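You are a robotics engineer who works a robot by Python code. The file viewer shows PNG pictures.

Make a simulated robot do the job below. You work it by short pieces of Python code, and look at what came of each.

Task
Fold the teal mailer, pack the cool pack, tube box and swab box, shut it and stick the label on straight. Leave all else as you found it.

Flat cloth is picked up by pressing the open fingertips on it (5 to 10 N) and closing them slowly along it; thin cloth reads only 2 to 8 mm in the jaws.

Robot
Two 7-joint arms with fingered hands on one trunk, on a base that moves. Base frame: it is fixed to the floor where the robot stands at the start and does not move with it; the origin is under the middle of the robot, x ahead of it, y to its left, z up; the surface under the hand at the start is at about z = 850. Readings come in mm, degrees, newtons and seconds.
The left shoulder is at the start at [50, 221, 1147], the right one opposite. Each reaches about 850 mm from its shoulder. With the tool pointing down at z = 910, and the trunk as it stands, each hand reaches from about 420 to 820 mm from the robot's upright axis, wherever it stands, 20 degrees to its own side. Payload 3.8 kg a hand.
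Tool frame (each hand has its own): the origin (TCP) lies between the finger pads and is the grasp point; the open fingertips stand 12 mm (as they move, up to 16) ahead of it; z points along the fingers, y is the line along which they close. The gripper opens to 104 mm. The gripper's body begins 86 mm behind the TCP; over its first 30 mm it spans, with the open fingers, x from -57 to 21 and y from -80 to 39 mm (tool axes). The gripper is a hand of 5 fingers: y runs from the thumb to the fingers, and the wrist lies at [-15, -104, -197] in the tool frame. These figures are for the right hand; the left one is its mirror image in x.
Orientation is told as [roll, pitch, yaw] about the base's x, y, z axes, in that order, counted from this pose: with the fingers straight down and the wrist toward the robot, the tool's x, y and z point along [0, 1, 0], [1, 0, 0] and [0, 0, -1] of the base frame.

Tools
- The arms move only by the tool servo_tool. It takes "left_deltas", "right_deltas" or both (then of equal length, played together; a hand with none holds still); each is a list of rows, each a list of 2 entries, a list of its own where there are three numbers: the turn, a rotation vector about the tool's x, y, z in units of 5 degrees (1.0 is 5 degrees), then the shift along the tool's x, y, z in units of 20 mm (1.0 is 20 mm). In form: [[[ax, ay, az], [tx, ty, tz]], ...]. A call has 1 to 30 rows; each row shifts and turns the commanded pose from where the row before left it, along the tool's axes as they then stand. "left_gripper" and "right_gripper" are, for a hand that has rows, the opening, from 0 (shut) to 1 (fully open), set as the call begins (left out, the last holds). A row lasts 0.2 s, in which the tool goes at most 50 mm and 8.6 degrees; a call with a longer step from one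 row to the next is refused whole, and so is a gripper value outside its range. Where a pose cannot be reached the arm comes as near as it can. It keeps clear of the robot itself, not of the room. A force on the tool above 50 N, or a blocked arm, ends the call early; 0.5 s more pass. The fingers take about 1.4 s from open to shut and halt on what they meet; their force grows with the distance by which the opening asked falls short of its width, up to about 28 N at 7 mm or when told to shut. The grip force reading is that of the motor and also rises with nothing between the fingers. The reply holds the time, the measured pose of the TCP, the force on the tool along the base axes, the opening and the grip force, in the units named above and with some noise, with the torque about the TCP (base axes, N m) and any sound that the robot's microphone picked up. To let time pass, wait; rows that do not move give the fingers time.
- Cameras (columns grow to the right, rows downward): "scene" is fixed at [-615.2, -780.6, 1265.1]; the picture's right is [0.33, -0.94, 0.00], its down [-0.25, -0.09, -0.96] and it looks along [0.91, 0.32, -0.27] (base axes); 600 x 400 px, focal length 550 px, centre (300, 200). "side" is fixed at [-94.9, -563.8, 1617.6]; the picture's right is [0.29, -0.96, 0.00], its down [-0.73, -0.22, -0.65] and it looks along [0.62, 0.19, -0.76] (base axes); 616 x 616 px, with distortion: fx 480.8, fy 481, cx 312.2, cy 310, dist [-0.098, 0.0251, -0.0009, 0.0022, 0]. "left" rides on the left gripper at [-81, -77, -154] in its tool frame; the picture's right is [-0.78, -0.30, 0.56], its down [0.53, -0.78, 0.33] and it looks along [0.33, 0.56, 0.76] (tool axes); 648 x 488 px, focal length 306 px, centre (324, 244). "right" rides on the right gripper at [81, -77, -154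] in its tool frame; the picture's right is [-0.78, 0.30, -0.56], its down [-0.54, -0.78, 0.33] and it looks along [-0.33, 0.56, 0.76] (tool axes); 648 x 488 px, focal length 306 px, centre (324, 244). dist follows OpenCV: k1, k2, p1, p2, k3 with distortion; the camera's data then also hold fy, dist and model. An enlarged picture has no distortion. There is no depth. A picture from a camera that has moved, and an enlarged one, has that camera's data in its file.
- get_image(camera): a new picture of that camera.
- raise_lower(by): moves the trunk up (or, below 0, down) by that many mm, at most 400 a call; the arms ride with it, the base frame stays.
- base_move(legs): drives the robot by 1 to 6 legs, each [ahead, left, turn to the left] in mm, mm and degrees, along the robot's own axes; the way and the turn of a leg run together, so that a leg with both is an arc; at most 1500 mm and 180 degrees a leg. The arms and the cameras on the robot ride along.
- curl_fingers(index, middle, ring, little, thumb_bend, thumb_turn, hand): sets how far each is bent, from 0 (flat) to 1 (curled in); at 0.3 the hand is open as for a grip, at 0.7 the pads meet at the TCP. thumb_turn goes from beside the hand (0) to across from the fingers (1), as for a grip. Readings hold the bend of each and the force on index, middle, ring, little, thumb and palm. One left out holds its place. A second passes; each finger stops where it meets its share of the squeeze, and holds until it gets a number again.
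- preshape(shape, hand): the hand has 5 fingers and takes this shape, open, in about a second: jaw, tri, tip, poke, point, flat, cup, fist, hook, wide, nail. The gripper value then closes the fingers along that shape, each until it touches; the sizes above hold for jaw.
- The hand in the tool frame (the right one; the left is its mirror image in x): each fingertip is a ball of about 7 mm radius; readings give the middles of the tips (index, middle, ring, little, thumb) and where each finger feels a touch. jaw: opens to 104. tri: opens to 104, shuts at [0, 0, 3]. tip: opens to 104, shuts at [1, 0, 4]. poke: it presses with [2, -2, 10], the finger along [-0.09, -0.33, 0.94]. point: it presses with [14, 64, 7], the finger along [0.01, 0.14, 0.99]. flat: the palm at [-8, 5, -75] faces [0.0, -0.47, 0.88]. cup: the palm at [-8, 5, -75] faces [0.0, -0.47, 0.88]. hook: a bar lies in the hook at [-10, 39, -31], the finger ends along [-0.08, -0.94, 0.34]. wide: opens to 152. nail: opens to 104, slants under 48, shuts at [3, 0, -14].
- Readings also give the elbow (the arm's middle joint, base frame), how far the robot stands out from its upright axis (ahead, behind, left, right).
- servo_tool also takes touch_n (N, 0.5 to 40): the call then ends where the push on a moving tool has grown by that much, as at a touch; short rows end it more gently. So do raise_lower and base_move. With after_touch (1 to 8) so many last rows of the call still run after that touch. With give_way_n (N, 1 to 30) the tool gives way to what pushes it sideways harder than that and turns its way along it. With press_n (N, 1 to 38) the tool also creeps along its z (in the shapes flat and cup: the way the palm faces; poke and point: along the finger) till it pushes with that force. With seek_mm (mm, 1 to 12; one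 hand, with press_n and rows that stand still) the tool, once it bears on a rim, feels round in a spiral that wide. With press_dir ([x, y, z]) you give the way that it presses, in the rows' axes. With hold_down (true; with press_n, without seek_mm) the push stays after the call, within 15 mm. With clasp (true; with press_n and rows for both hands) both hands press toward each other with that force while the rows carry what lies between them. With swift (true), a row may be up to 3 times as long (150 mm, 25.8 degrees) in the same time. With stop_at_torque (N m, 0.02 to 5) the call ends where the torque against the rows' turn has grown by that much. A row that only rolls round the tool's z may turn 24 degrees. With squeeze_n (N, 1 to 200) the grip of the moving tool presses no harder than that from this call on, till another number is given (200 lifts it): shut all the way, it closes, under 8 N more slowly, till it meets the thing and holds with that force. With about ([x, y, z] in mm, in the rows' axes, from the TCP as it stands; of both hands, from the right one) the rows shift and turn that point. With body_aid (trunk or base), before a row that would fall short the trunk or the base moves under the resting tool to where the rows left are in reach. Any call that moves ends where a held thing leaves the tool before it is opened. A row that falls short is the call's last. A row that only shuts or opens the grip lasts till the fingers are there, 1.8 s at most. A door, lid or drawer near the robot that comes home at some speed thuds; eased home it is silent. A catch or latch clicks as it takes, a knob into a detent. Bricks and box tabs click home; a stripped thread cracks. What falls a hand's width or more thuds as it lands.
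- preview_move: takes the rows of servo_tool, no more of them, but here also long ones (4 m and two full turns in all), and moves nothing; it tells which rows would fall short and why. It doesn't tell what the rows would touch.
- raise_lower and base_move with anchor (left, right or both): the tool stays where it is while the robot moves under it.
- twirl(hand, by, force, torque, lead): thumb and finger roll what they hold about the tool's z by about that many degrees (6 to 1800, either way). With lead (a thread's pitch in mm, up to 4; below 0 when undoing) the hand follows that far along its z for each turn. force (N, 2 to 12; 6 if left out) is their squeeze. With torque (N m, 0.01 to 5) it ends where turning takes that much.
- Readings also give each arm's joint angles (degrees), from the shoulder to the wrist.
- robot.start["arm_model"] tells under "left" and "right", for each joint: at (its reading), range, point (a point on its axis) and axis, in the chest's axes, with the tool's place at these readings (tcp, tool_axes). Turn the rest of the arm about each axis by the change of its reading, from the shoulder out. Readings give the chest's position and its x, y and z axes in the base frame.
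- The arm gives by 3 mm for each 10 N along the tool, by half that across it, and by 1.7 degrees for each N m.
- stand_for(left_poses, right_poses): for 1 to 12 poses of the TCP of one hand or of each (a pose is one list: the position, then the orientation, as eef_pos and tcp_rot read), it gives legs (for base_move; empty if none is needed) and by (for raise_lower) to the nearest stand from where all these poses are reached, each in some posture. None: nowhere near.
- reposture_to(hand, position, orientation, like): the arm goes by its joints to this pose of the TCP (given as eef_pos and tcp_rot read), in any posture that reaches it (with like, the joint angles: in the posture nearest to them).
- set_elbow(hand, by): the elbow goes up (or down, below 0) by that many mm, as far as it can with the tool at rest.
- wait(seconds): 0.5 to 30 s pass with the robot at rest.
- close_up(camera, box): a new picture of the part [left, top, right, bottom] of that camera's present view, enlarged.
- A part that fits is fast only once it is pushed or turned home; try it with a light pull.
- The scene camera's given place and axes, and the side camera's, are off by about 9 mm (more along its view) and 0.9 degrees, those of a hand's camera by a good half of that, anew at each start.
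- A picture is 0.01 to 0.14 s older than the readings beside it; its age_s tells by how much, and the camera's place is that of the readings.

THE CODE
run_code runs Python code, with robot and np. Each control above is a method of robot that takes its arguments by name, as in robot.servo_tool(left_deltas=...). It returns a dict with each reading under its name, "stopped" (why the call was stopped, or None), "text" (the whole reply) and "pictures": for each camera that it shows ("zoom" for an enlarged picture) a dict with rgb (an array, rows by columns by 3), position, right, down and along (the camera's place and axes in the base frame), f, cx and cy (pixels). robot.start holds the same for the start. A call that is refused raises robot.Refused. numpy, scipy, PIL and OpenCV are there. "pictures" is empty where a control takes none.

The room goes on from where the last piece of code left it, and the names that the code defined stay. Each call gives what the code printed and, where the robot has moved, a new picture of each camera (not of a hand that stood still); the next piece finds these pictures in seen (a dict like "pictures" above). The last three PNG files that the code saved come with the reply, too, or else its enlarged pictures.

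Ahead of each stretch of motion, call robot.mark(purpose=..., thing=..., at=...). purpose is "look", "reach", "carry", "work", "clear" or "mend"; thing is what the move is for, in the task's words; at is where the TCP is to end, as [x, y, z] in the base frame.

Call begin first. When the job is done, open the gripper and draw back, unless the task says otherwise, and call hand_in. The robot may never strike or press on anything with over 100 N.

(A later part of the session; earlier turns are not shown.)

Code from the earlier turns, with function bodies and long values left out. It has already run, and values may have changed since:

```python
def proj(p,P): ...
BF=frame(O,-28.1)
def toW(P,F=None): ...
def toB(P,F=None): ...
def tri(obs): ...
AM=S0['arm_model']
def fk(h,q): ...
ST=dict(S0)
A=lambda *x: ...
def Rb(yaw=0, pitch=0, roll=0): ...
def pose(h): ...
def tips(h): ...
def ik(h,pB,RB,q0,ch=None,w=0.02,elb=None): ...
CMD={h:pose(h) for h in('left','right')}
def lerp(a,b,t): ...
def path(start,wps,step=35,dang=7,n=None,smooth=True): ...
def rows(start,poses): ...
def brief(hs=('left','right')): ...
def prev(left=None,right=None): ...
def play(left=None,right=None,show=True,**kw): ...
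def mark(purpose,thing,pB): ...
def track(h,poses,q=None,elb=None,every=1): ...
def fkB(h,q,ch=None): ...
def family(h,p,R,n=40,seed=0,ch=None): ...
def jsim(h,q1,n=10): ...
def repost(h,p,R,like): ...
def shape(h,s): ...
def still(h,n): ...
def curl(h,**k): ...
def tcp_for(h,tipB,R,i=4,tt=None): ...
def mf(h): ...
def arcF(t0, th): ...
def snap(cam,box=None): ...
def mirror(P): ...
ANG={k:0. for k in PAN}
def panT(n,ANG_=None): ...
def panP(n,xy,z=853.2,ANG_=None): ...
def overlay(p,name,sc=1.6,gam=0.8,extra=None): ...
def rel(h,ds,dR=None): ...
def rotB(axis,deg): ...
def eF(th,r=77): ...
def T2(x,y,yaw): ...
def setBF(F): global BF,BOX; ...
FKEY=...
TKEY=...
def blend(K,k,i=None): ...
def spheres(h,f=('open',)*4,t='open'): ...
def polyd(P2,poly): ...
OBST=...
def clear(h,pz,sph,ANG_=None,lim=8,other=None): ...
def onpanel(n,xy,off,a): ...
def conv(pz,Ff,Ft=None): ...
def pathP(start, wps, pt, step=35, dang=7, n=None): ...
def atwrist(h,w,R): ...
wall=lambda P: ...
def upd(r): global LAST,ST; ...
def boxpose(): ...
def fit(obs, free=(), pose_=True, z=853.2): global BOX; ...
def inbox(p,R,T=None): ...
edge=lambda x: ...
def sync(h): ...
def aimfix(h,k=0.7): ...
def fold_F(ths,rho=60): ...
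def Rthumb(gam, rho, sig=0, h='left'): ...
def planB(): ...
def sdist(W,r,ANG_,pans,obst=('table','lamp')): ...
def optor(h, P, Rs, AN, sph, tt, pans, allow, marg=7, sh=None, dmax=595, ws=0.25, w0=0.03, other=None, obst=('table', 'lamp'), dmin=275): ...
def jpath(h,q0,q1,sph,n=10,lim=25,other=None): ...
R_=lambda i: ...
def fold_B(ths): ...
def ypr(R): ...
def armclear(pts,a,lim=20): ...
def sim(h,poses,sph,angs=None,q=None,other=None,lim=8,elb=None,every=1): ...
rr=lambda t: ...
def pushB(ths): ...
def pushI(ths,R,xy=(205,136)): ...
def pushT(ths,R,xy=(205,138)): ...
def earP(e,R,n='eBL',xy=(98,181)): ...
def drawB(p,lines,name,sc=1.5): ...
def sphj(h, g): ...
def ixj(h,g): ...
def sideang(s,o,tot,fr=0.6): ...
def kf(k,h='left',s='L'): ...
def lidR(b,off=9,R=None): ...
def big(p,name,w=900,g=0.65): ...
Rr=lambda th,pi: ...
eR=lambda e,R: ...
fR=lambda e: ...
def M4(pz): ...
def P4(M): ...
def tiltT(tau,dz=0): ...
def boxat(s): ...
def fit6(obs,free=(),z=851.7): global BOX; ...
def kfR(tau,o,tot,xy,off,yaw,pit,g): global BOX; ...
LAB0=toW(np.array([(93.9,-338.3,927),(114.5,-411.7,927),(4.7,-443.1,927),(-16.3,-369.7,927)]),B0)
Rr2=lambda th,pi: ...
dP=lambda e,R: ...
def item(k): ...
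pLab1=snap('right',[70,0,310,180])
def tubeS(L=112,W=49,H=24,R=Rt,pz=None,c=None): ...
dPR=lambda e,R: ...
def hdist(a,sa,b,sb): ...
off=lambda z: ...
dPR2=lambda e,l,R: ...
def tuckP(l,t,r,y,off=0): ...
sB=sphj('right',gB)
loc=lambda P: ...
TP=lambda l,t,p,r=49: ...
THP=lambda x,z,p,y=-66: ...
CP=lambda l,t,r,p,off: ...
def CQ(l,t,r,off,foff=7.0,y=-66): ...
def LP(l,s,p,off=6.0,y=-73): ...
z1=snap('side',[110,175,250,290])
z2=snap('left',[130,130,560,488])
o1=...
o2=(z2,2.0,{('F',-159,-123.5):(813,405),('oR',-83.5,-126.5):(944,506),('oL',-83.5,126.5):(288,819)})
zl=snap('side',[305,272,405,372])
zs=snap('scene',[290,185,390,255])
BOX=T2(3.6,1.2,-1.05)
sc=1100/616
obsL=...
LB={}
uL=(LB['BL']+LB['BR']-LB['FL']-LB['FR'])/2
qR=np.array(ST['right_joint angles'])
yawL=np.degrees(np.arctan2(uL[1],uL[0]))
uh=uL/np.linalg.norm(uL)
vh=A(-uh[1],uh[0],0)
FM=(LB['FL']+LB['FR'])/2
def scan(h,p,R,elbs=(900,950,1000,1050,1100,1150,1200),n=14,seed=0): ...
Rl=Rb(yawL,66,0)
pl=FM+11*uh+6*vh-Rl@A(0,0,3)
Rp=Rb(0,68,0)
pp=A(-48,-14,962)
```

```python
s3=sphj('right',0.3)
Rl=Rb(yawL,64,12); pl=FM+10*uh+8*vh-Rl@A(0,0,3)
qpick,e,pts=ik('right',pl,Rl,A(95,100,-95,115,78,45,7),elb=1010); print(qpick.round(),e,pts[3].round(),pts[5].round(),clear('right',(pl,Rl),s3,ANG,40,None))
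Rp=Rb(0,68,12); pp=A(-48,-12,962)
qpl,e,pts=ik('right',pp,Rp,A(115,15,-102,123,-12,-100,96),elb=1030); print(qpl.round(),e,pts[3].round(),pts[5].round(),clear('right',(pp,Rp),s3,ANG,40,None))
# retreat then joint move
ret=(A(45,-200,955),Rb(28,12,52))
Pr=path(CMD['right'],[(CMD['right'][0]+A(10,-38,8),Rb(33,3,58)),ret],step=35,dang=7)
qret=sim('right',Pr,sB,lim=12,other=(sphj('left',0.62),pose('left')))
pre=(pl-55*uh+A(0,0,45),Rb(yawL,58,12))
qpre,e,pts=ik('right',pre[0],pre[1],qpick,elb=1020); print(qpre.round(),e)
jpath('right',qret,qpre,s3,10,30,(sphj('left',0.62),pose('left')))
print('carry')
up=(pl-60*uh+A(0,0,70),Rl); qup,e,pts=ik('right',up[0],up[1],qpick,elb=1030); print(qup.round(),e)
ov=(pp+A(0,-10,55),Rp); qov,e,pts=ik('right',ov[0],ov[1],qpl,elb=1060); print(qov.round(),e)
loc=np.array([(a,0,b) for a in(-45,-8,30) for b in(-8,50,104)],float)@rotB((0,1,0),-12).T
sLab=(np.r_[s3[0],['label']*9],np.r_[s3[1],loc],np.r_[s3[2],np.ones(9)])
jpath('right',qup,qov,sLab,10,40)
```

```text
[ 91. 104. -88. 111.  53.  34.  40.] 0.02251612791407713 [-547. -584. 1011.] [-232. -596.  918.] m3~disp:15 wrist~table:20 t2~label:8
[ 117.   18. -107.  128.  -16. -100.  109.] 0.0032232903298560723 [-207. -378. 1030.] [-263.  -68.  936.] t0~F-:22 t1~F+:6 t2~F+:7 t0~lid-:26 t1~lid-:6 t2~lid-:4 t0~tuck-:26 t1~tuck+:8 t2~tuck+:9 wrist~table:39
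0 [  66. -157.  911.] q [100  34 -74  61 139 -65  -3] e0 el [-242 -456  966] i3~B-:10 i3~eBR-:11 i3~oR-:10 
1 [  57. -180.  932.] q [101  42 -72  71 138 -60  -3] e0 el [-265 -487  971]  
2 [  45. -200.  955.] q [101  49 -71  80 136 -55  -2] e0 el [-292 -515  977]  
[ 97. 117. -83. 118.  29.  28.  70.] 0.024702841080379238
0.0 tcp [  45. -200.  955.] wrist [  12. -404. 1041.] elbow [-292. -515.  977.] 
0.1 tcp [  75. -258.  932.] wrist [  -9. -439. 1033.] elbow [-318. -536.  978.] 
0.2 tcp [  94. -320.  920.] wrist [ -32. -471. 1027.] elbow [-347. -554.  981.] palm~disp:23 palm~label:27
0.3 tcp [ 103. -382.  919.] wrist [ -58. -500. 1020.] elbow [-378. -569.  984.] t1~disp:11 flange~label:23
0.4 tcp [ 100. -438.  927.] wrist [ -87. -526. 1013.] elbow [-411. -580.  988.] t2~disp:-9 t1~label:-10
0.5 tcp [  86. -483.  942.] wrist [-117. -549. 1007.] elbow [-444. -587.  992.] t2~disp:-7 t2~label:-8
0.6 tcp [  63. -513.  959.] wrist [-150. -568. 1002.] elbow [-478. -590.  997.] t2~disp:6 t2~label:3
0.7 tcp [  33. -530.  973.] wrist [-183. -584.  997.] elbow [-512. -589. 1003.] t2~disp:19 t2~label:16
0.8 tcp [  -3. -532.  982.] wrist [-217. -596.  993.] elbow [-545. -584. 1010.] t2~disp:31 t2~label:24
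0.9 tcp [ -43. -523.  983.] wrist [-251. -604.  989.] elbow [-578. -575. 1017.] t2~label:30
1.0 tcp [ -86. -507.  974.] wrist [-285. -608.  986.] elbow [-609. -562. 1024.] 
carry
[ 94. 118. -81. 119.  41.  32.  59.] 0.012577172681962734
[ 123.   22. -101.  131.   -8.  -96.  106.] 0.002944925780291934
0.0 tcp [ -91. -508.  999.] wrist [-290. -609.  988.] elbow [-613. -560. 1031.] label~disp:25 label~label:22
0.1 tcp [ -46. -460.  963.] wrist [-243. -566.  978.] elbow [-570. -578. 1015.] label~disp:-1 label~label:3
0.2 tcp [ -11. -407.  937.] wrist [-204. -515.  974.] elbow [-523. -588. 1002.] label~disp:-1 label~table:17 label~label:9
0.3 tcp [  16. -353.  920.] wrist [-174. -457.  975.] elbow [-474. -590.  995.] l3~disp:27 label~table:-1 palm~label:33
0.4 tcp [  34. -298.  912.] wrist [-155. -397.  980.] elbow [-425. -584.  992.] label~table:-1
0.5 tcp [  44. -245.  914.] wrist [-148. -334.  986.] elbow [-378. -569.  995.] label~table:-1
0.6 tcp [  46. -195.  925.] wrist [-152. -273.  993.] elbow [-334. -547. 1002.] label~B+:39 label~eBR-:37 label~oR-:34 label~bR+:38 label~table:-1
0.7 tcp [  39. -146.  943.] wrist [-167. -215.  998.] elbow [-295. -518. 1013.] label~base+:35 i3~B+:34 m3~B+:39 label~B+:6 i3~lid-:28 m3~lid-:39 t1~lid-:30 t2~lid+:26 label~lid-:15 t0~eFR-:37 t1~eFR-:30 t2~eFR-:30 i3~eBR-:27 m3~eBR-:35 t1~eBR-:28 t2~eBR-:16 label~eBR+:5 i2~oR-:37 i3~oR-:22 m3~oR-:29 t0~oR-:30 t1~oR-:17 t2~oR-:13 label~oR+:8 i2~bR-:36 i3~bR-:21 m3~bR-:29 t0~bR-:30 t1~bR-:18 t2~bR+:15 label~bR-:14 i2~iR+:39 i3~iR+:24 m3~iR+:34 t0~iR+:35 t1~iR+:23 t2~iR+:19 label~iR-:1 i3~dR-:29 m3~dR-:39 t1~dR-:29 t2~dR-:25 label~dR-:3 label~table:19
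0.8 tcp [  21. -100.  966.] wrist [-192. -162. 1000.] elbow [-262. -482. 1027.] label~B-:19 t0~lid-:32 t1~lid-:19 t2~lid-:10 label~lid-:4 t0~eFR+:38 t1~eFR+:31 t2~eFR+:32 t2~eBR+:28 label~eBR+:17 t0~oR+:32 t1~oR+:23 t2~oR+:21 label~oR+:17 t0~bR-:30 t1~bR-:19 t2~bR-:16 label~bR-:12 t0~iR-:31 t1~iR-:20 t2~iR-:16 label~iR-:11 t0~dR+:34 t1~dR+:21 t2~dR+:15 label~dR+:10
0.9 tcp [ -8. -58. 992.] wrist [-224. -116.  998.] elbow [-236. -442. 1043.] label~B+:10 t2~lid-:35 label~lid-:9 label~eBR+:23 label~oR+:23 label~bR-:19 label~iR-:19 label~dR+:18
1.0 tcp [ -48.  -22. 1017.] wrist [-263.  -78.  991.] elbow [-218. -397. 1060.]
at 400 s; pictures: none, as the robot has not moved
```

```python
for roll in(12,20,28):
  for pit in(64,):
    Rl=Rb(yawL,pit,roll); pl=FM+10*uh+8*vh-Rl@A(0,0,3); Rp=Rb(0,pit+4,roll)
    for eb in(970,1010):
        q,e,pts=ik('right',pl,Rl,A(95,100,-95,115,60,45,30),elb=eb); a=(q.round().astype(int),round(e,1),pts[3].round())
        q2,e2,pts2=ik('right',pp,Rp,A(105,20,-95,123,150,95,-80),elb=eb)
        print(roll,eb,*a,'| place',q2.round().astype(int),round(e2,1),pts2[3].round())
def jclear(h,q0,q1,sph,n=14):
    m=(1e9,''); L=0; pr=None; P=[]
    for t in np.linspace(0,1,n+1):
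        p,R,pts=fkB(h,q0+(q1-q0)*t); W=p+sph[1]@R.T
        D=sdist(W,sph[2],ANG,['lid','oR','B'],('table','disp','label','card'))
        for k,v in D.items():
            if v.min()<m[0]: m=(round(float(v.min())),str(sph[0][v.argmin()])+'~'+k)
        if pr is not None: L+=np.linalg.norm(p-pr)
        pr=p; P.append(p)
    return m,round(L),np.max(P,0).round(),np.min(P,0).round()
Rl=Rb(yawL,64,16); pl=FM+10*uh+8*vh-Rl@A(0,0,3)
res=[]
for S in[(A(45,-200,955),Rb(28,12,52)),(A(-10,-250,990),Rb(22,25,42)),(A(-60,-330,1000),Rb(18,40,32)),(A(-90,-390,990),Rb(15,50,22))]:
    q=np.array(ST['right_joint angles'])
    for z in path(CMD['right'],[(CMD['right'][0]+A(10,-38,8),Rb(33,3,58)),S],step=45,dang=9): q,e,pts=ik('right',z[0],z[1],q,elb=990)
    print('S',S[0],q.round(),round(e,1),pts[3].round())
    for dz,db,pit in[(45,55,58),(80,60,58),(80,80,64),(110,70,60)]:
      for eb in(1000,1050):
        E=(pl-db*uh+A(0,0,dz),Rb(yawL,pit,16)); qe,e,pts=ik('right',E[0],E[1],qpick,elb=eb)
        print('    ',dz,db,pit,eb,qe.round().astype(int),*jclear('right',q,qe,s3))
```

```text
12 970 [ 120  105 -112  111   40   29   48] 0.0 [-555. -582.  977.] | place [105  20 -98 128 155  96 -82] 0.0 [-211. -391.  970.]
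12 1010 [ 92 104 -89 111  53  33  40] 0.0 [-548. -584. 1010.] | place [ 113   19 -104  128  161   98  -75] 0.0 [-207. -384. 1009.]
20 970 [ 120  102 -113  104   32   38   61] 0.0 [-538. -585.  979.] | place [104  26 -99 130 153  86 -75] 0.0 [-222. -419.  970.]
20 1010 [ 88 101 -85 104  43  41  54] 0.0 [-531. -587. 1009.] | place [ 113   24 -106  130  157   89  -69] 0.0 [-217. -412. 1009.]
28 970 [ 120   97 -114   97   30   47   70] 0.0 [-517. -589.  983.] | place [ 104   32 -100  131  149   76  -68] 0.0 [-235. -444.  970.]
28 1010 [ 82  97 -80  97  37  49  65] 0.0 [-511. -589. 1004.] | place [ 114   30 -107  131  152   80  -61] 0.0 [-229. -437. 1009.]
S [  45. -200.  955.] [106.  50. -78.  80. 141. -53.  -5.] 0.0 [-293. -517.  991.]
     45 55 58 1000 [104 115 -89 115  19  31  81] (-8, 't2~disp') 528 [ 110. -200.  995.] [ -86. -535.  922.]
     45 55 58 1050 [ 83 116 -75 115  37  35  67] (-11, 't1~disp') 527 [ 104. -200.  978.] [ -86. -541.  906.]
     80 60 58 1000 [105 116 -84 115  11  30  92] (5, 't2~disp') 547 [ 112. -200. 1036.] [ -91. -537.  933.]
     80 60 58 1050 [ 85 118 -71 115  31  33  77] (-8, 't2~disp') 545 [ 106. -200. 1017.] [ -91. -547.  921.]
     80 80 64 1000 [106 120 -88 117  24  35  77] (-2, 't2~disp') 559 [ 107. -200. 1026.] [-111. -547.  931.]
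     80 80 64 1050 [ 87 121 -77 117  40  40  65] (-10, 't1~disp') 560 [ 104. -200. 1013.] [-111. -553.  918.]
     110 70 60 1000 [106 118 -81 116  10  31  96] (21, 't2~disp') 568 [ 112. -200. 1068.] [-101. -541.  939.]
     110 70 60 1050 [ 87 120 -69 116  29  34  81] (-3, 't2~disp') 566 [ 106. -200. 1049.] [-101. -553.  929.]
S [ -10. -250.  990.] [101.  72. -69. 106. 132. -40.  -2.] 0.0 [-388. -573.  991.]
     45 55 58 1000 [104 115 -89 115  19  31  81] (36, 't2~disp') 394 [  50. -250. 1013.] [ -86. -512.  974.]
     45 55 58 1050 [ 83 116 -75 115  37  35  67] (18, 't2~label') 387 [  47. -250.  991.] [ -86. -517.  966.]
     80 60 58 1000 [105 116 -84 115  11  30  92] (56, 't2~disp') 406 [  50. -250. 1050.] [ -91. -512.  984.]
     80 60 58 1050 [ 85 118 -71 115  31  33  77] (37, 't2~disp') 397 [  46. -250. 1028.] [ -91. -519.  978.]
     80 80 64 1000 [106 120 -88 117  24  35  77] (49, 't2~disp') 417 [  45. -250. 1040.] [-111. -522.  982.]
     80 80 64 1050 [ 87 121 -77 117  40  40  65] (32, 't2~disp') 413 [  43. -250. 1021.] [-111. -526.  975.]
     110 70 60 1000 [106 118 -81 116  10  31  96] (65, 'l3~disp') 421 [  48. -250. 1078.] [-101. -514.  987.]
     110 70 60 1050 [ 87 120 -69 116  29  34  81] (51, 't2~disp') 413 [  45. -250. 1057.] [-101. -523.  983.]
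S [ -60. -330. 1000.] [112.  96. -82. 121. 148. -27. -29.] 0.0 [-509. -590. 1001.]
     45 55 58 1000 [104 115 -89 115  19  31  81] (37, 't2~disp') 291 [ -10. -330. 1016.] [ -86. -522.  974.]
     45 55 58 1050 [ 83 116 -75 115  37  35  67] (24, 't2~label') 288 [ -11. -330. 1000.] [ -86. -529.  974.]
     80 60 58 1000 [105 116 -84 115  11  30  92] (50, 't2~label') 299 [ -12. -330. 1051.] [ -91. -520.  993.]
     80 60 58 1050 [ 85 118 -71 115  31  33  77] (39, 't2~label') 295 [ -14. -330. 1034.] [ -91. -529.  988.]
     80 80 64 1000 [106 120 -88 117  24  35  77] (45, 't2~label') 312 [ -16. -330. 1043.] [-111. -532.  992.]
     80 80 64 1050 [ 87 121 -77 117  40  40  65] (35, 't2~label') 313 [ -16. -330. 1028.] [-111. -539.  986.]
     110 70 60 1000 [106 118 -81 116  10  31  96] (58, 't2~disp') 313 [ -14. -330. 1077.] [-101. -522.  997.]
     110 70 60 1050 [ 87 120 -69 116  29  34  81] (48, 't2~label') 310 [ -16. -330. 1062.] [-101. -533.  993.]
S [ -90. -390.  990.] [116. 112. -90. 129. 162. -21. -55.] 0.0 [-587. -573.  987.]
     45 55 58 1000 [104 115 -89 115  19  31  81] (29, 't2~label') 243 [ -46. -390. 1013.] [ -90. -541.  973.]
     45 55 58 1050 [ 83 116 -75 115  37  35  67] (26, 't2~label') 247 [ -48. -390. 1000.] [ -90. -550.  966.]
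     80 60 58 1000 [105 116 -84 115  11  30  92] (37, 't2~label') 254 [ -49. -390. 1047.] [ -91. -539.  980.]
     80 60 58 1050 [ 85 118 -71 115  31  33  77] (34, 't2~label') 256 [ -51. -390. 1034.] [ -91. -550.  976.]
     80 80 64 1000 [106 120 -88 117  24  35  77] (36, 't2~label') 266 [ -55. -390. 1040.] [-111. -551.  978.]
     80 80 64 1050 [ 87 121 -77 117  40  40  65] (33, 't2~label') 273 [ -56. -390. 1029.] [-111. -561.  973.]
     110 70 60 1000 [106 118 -81 116  10  31  96] (43, 't2~label') 268 [ -53. -390. 1073.] [-101. -542.  985.]
     110 70 60 1050 [ 87 120 -69 116  29  34  81] (39, 't2~label') 272 [ -55. -390. 1061.] [-101. -553.  980.]
at 400 s; pictures: none, as the robot has not moved
```

```python
rollL=20
Rl=Rb(yawL,65,rollL); pl=FM+10.5*uh+8*vh-Rl@A(0,0,3)
S=(A(-45,-305,1000),Rb(19,35,36))
c0=CMD['right'][0]
P=path(CMD['right'],[(c0+A(12,-40,8),Rb(34,3,58)),(A(45,-205,950),Rb(29,12,52)),S],step=36,dang=7)
q=sim('right',P,sB,lim=12,other=(sphj('left',0.62),pose('left')))
t=prev(right=P); print(t[:60])
mark('reach','label',pl)
play(right=P[:2],show=False)
r=play(right=P[2:],right_gripper=0.3)
q=np.array(ST['right_joint angles'])
for dz,db,pit in[(35,55,58),(50,55,58),(70,60,58)]:
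  for eb in(980,1010):
    E=(pl-db*uh+A(0,0,dz),Rb(yawL,pit,rollL)); qe,e,pts=ik('right',E[0],E[1],qpick,elb=eb)
    print('    ',dz,db,pit,eb,qe.round().astype(int),pts[3].round(),*jclear('right',q,qe,s3))
```

```text
0 [  67. -157.  911.] q [101  33 -74  59 139 -67  -4] e0 el [-239 -450  967] i3~B-:10 i3~eBR-:12 i3~oR-:10 
1 [  60. -181.  927.] q [101  40 -72  68 138 -63  -4] e0 el [-260 -480  970]  
2 [  47. -202.  947.] q [100  48 -71  78 137 -57  -4] e0 el [-287 -510  974]  
3 [  29. -223.  959.] q [ 99  56 -69  88 136 -52  -4] e0 el [-320 -537  976]  
4 [  11. -243.  969.] q [ 98  64 -68  97 135 -46  -5] e0 el [-355 -558  980]  
5 [  -8. -264.  979.] q [ 97  72 -66 104 136 -41  -8] e0 el [-392 -574  985]  
6 [ -26. -284.  990.] q [ 96  80 -65 111 138 -36 -12] e0 el [-431 -585  992]  
7 [ -45. -305. 1000.] q [ 95  88 -64 117 143 -31 -18] e0 el [-471 -590 1001]  
every row is in reach
right fingertips at the last pose, as 
right p [ -43.7 -300.8  999.9] ypr [18.8 35.  35.7] err [ 1.3  4.2 -0.1] 0.4 F [0.1 0.  0.1] w 30.0 ff [0.0, 0.0, 0.0, 0.0, 0.0, 0.0]
   q [90.7, 87.7, -60.5, 117.2, 140.9, -30.2, -17.1] elbow [-467.4 -590.9 1000.7]
  > left_touch: [-, [10.0, 38.5, 11.9], -, -, -]
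  > right joints allow a turn about the tool's z of: [0.0, -170.0]
     35 55 58 980 [115 113 -99 111  12  35  86] [-594. -571.  988.] (47, 't2~label') 344 [  15. -301. 1029.] [ -86. -517.  964.]
     35 55 58 1010 [100 112 -89 111  23  37  78] [-592. -572. 1015.] (41, 't2~disp') 333 [  15. -301. 1015.] [ -86. -516.  964.]
     50 55 58 980 [115 113 -97 111   9  34  91] [-595. -571.  988.] (54, 't2~disp') 344 [  14. -301. 1043.] [ -86. -515.  979.]
     50 55 58 1010 [101 113 -87 111  20  36  82] [-594. -571. 1015.] (47, 't2~disp') 332 [  14. -301. 1028.] [ -86. -515.  979.]
     70 60 58 980 [116 114 -94 112   5  34  97] [-599. -569.  989.] (63, 't2~disp') 350 [  13. -301. 1062.] [ -91. -513.  997.]
     70 60 58 1010 [102 114 -84 112  16  35  88] [-599. -569. 1015.] (55, 't2~disp') 338 [  13. -301. 1048.] [ -91. -514.  995.]
at 403 s; pictures: scene, right, side
```

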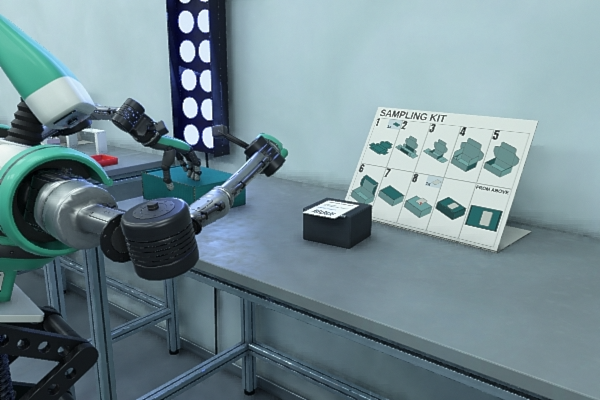

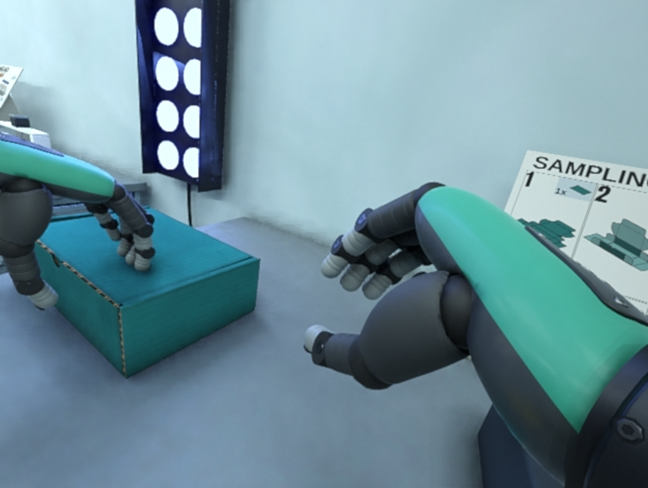

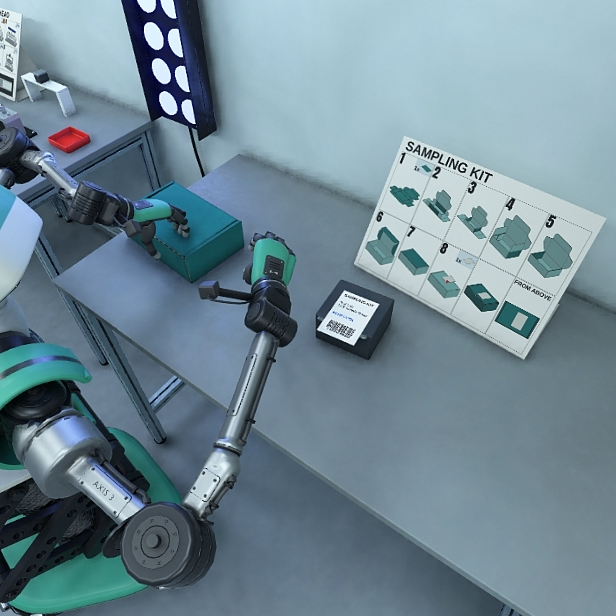

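```python
E=(pl-55*uh+A(0,0,38),Rb(yawL,58,rollL)); qe,e,pts=ik('right',E[0],E[1],qpick,elb=1010)
print(qe.round(),jclear('right',np.array(ST['right_joint angles']),qe,s3))
repost('right',E[0],E[1],qe); sync('right'); brief(('right',))
pR=snap('right'); overlay(pR,'a.png',1.6,extra=[np.array([LB[k] for k in('BL','BR','FR','FL')])])
P=path(CMD['right'],[(pl-40*uh+A(0,0,6),Rb(yawL,64,rollL)),(pl-26*uh,Rl)],step=16,dang=5)
q=sim('right',P+[(pl,Rl)],s3,lim=22)
print(prev(right=P+[(pl,Rl)]))
```

```text
[100. 113. -89. 111.  22.  36.  79.] ((42, 't2~disp'), 333, array([  15., -301., 1017.]), array([ -86., -516.,  967.]))
right p [ -84.9 -506.8  966.7] ypr [12.6 58.1 19.7] err [0. 0. 0.] 0.0 F [ 0.6  0.3 -0.8] w 30.0 ff [0.0, 0.0, 0.0, 0.0, 0.0, 0.1]
   q [95.7, 112.8, -85.3, 111.4, 25.4, 37.1, 76.2] elbow [-590.1 -568.6 1025.2]
  > left_touch: [-, [9.6, 39.1, 11.8], -, -, -]
0 [ -80. -506.  955.] q [ 98 111 -90 110  29  38  70] e0 el [-584 -575 1016]  
1 [ -75. -505.  944.] q [100 109 -94 109  33  40  64] e0 el [-577 -577 1010]  
2 [ -69. -503.  934.] q [101 107 -98 108  37  42  59] e0 el [-568 -580 1006] wrist~table:25 r3~label:17 
3 [ -57. -501.  928.] q [101 105 -99 106  39  42  56] e0 el [-555 -583 1003] wrist~table:14 r3~label:9 
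4 [ -32. -495.  928.] q [102 100 -99 103  41  41  55] e0 el [-532 -588  999] r3~disp:13 wrist~table:12 t2~label:8 
every row is in reach
right fingertips at the last pose, as now bent (base frame): [[448.0, -437.0, 948.0], [450.0, -454.0, 945.0], [449.0, -470.0, 945.0], [440.0, -487.0, 949.0], [429.0, -439.0, 905.0]]
at 406 s; pictures: scene, right, side, a.png
```

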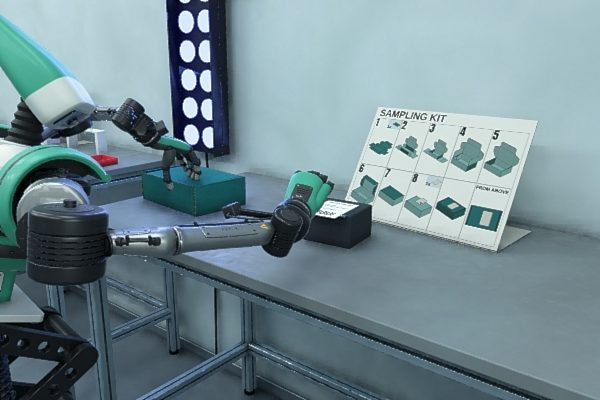

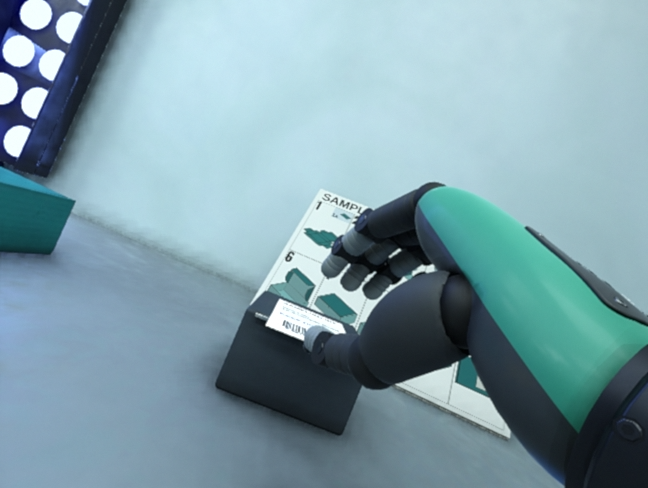

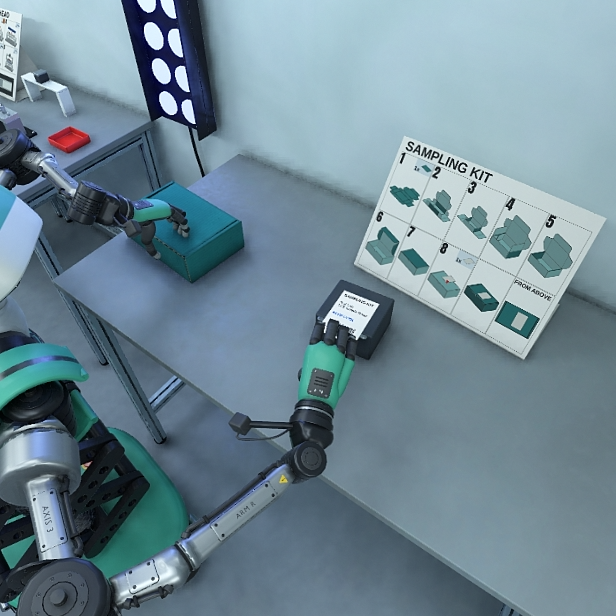

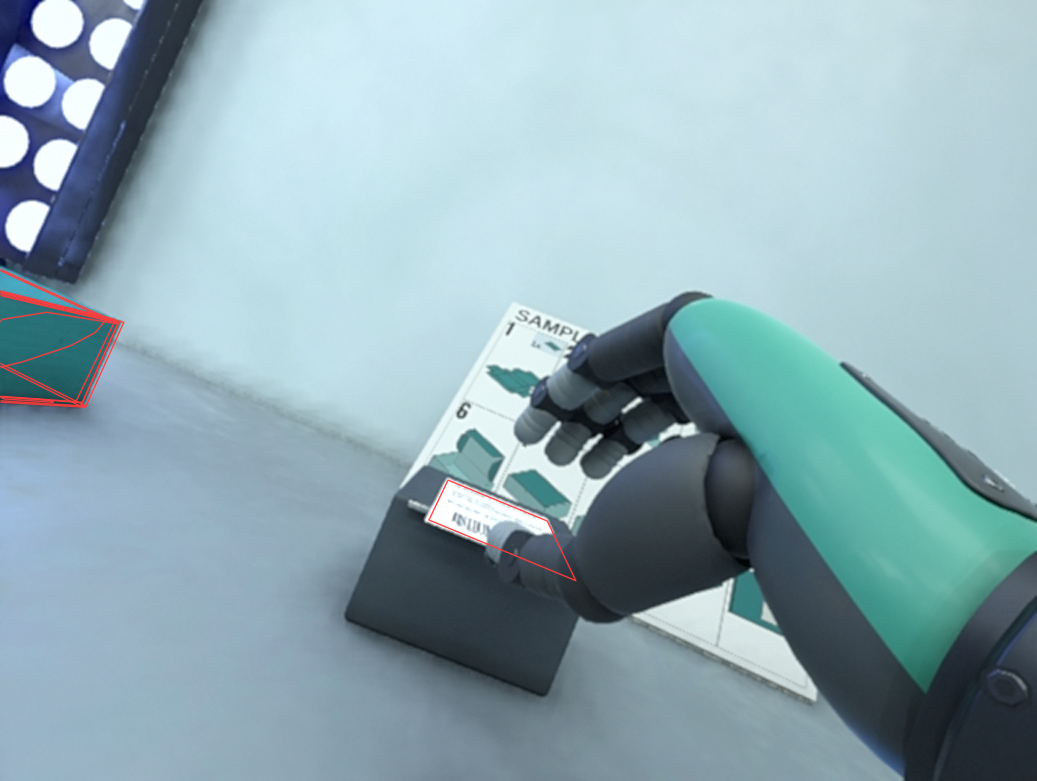

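```python
Rl=Rb(yawL,64,rollL); pl=FM+10.5*uh+8*vh-Rl@A(0,0,3)
P=path(CMD['right'],[(pl-40*uh+A(0,0,7),Rb(yawL,63,rollL)),(pl-24*uh,Rl)],step=15,dang=5)
r=play(right=P)
LBq=np.array([LB[k] for k in('BL','BR','FR','FL')])
zr=snap('right',[230,220,430,370]); overlay(zr,'a.png',1.7,0.7,extra=[LBq])
zl=snap('side',[295,272,405,382]); overlay(zl,'b.png',1.7,0.7,extra=[LBq])
zs=snap('scene',[270,165,390,255]); overlay(zs,'c.png',1.8,0.7,extra=[LBq])
print(pl,tips('right'))
```

```text
right p [ -55.6 -501.   926.9] ypr [12.  64.1 20.7] err [-0.2 -0.5 -1.6] 0.4 F [-1.   0.8  0.3] w 30.0 ff [0.0, 0.0, 0.1, 0.0, 0.0, 0.0]
   q [100.8, 104.6, -98.3, 106.4, 38.4, 41.7, 57.0] elbow [-551.8 -584.  1002.7]
  > left_touch: [-, [11.0, 39.0, 11.7], -, -, -]
  > right joints allow a turn about the tool's z of: [210.0, -360.0]
[ -31.9 -495.3  928.3] [[ -46.2 -491.1  947.3]
 [ -37.4 -506.1  943. ]
 [ -33.1 -521.7  943.3]
 [ -32.9 -540.3  947.9]
 [ -64.4 -501.7  903.8]]
at 408 s; pictures: scene, right, side, a.png, b.png, c.png
```

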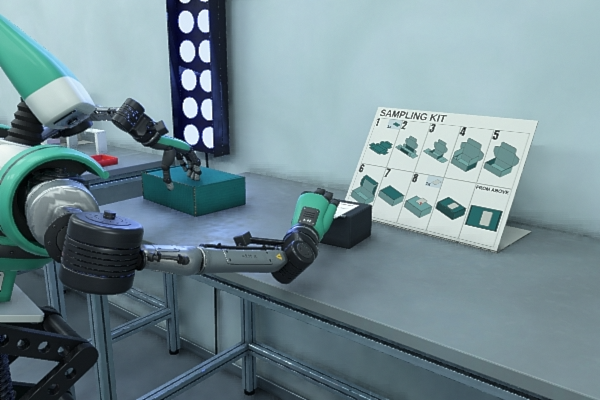

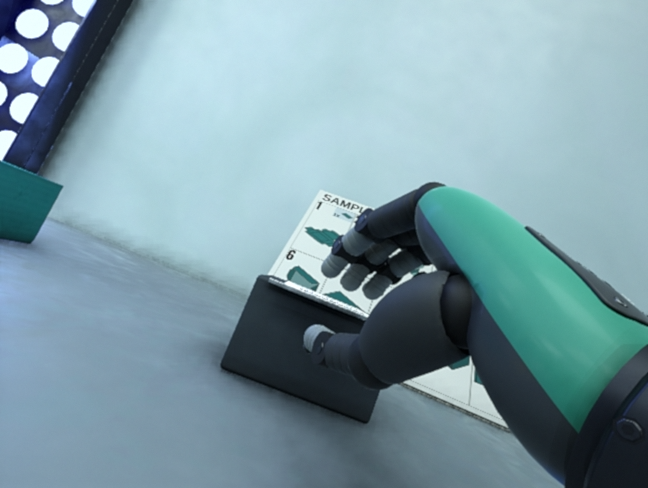

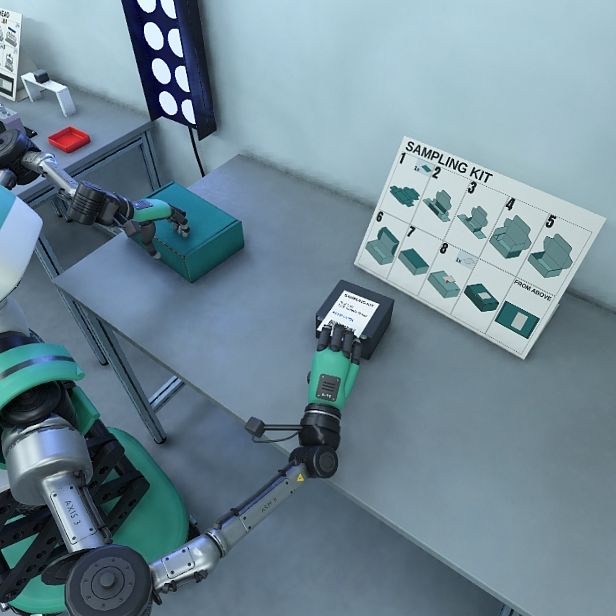

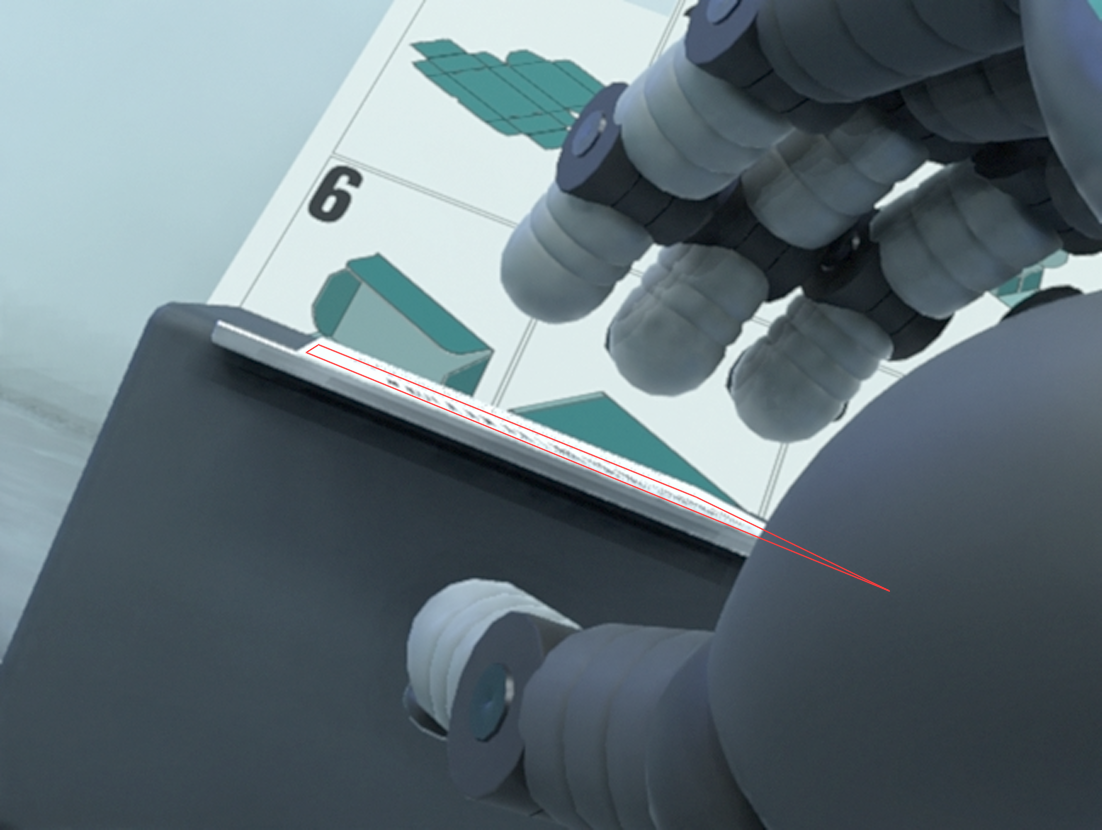

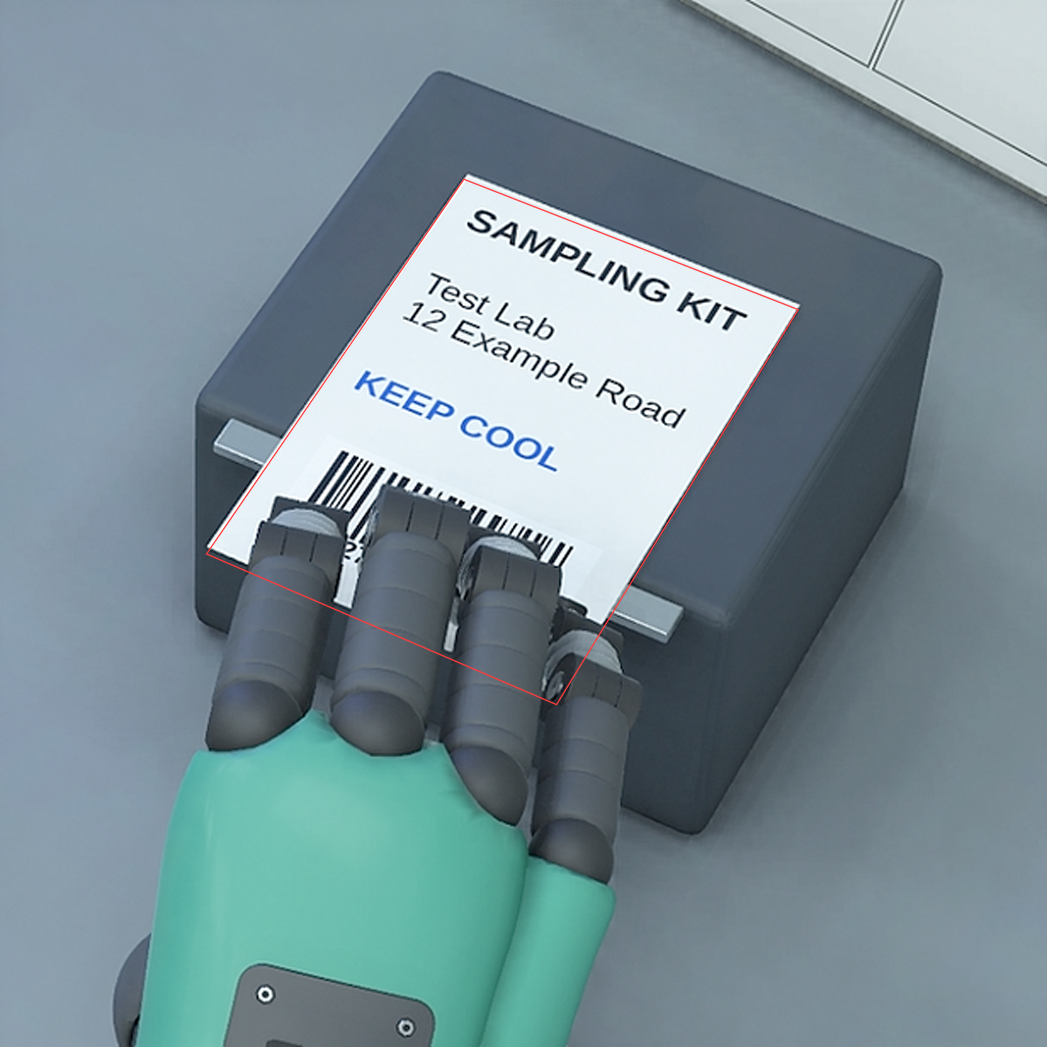

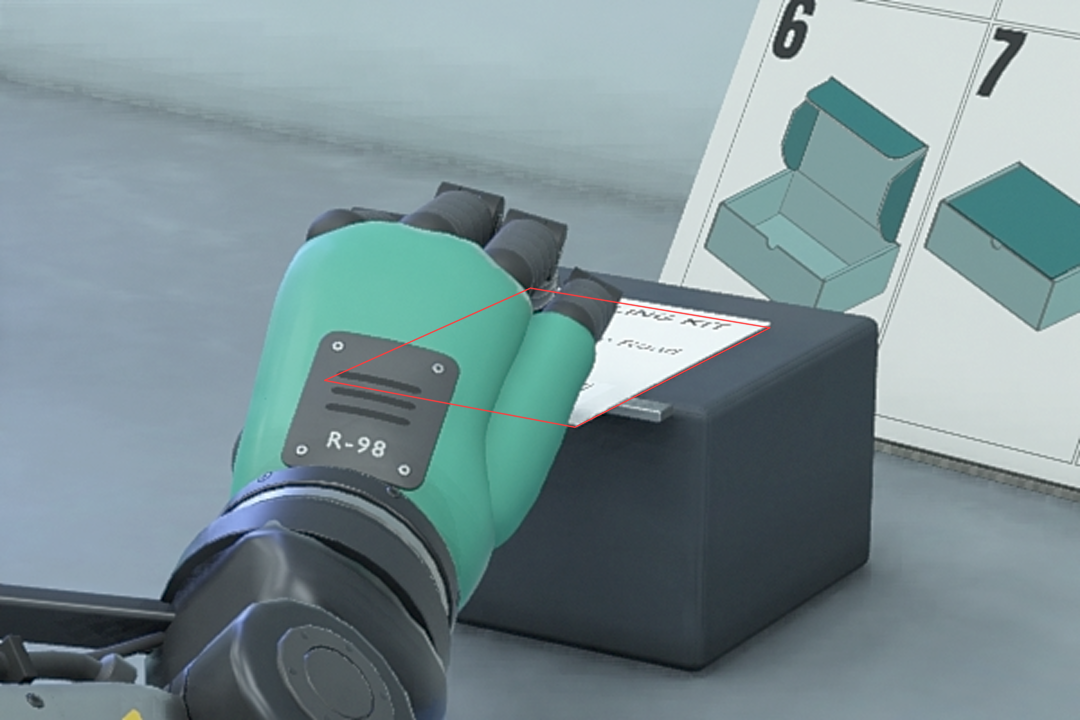

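```python
print((proj(zr,toW(tips('right')))*1.7).round())
eR=pose('right')[0]-CMD['right'][0]
pl=FM+14.5*uh+8*vh-Rl@A(0,0,3); pl[2]=929.0
P=path(CMD['right'],[(pl-eR,Rl)],step=12)
r=play(right=P,show=False); brief(('right',))
zr=snap('right',[230,220,430,370]); overlay(zr,'a.png',1.7,0.7,extra=[LBq])
tp=tips('right'); print(np.c_[(tp-FM)@uh,(tp-FM)@vh,tp[:,2]])
```

```text
[[557. 269.]
 [665. 355.]
 [787. 402.]
 [946. 424.]
 [483. 682.]]
right p [ -28.5 -495.3  929.5] ypr [12.  64.  20.7] err [-0.7 -1.3 -1.1] 0.4 F [ 0.3 -0.1  0.6] w 30.0 ff [0.0, 0.0, 0.1, 0.0, 0.0, 0.1]
   q [101.0, 99.9, -97.2, 103.5, 39.6, 39.6, 56.6] elbow [-529.3 -589.8 1000.1]
  > left_touch: [-, [9.6, 39.5, 12.4], -, -, -]
  > right joints allow a turn about the tool's z of: [30.0, -360.0]
[[ 22.6  14.  949.9]
 [ 27.9  -2.6 945.6]
 [ 28.7 -18.8 945.9]
 [ 24.9 -37.  950.4]
 [  2.8   7.5 906.4]]
at 409 s; pictures: scene, right, side, a.png
```

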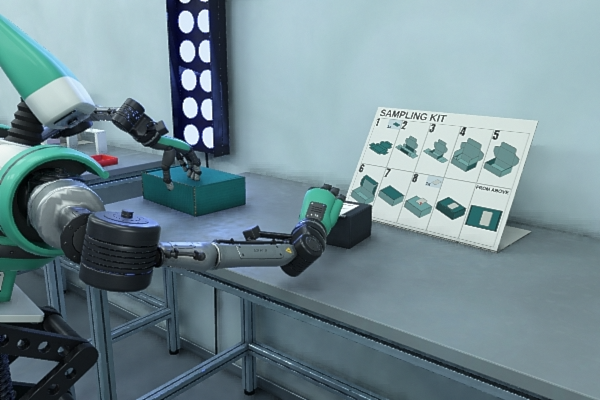

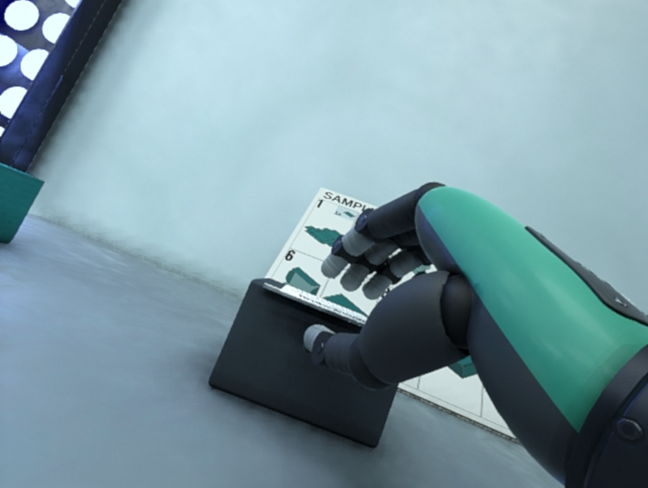

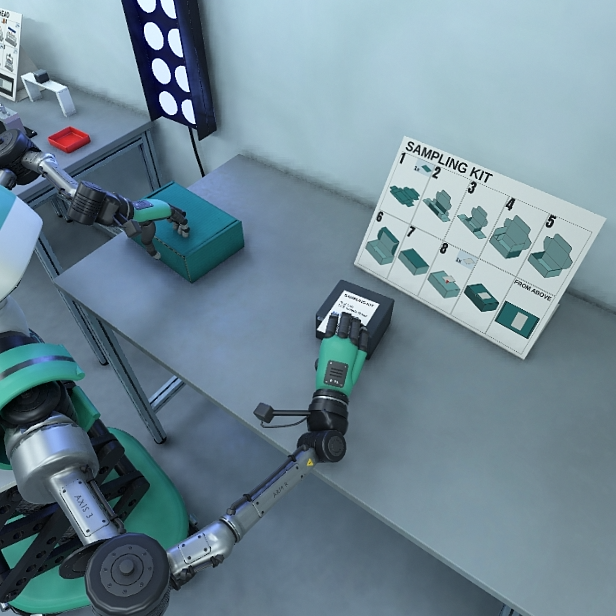

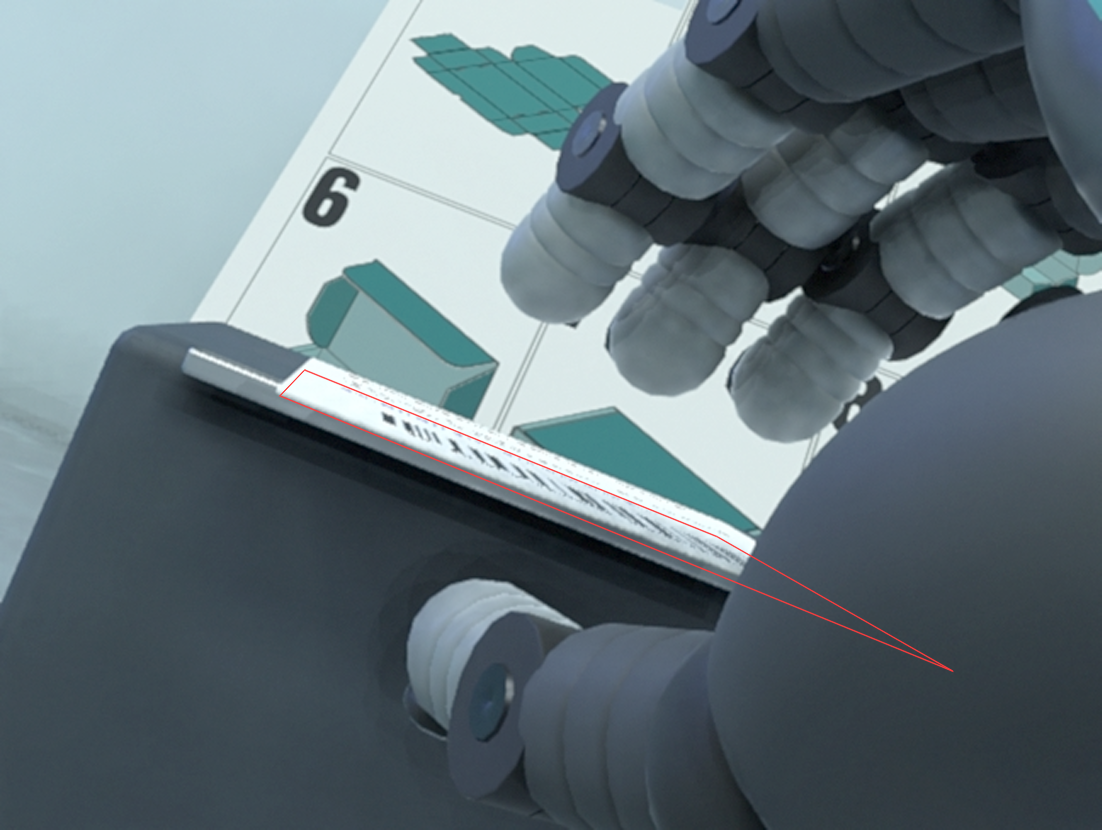

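```python
r=play(right=rel('right',[(0.5,0.1,1.2)]*5),right_gripper=0.0,squeeze_n=12)
zr=snap('right',[230,220,430,370]); overlay(zr,'a.png',1.7,0.7,extra=[LBq])
zl=snap('side',[295,272,405,382]); overlay(zl,'b.png',1.7,0.7,extra=[LBq])
tp=tips('right'); print(np.c_[(tp-FM)@uh,(tp-FM)@vh,tp[:,2]])
```

```text
right p [ -29.2 -493.9  932.2] ypr [12.  64.  20.7] err [-1.9 -0.   0.4] 0.4 F [ 1.4 -0.2  0.2] w 1.9 ff [1.5, 1.6, 1.5, 0.0, 3.8, 0.0]
   q [101.1, 99.9, -97.1, 103.7, 39.7, 39.4, 56.6] elbow [-530.8 -587.5 1000.1]
  > left_mean force: [0.19, -0.09, 7.96]
  > left_touch: [-, [10.0, 38.8, 12.1], -, -, -]
  > right_mean force: [-0.3, -0.05, -0.35]
  > right_touch: [[5.0, -1.2, 5.8], [-12.9, 1.6, 8.5], [-28.2, 0.6, 3.1], -, [1.0, -5.7, -4.9]]
  > right joints allow a turn about the tool's z of: [30.0, -360.0]
[[ 14.2  15.1 935.5]
 [ 20.4  -1.2 936. ]
 [ 22.5 -18.4 933.4]
 [ 16.2 -37.1 934.7]
 [  9.4   9.5 921.8]]
at 410 s; pictures: scene, right, side, a.png, b.png
```

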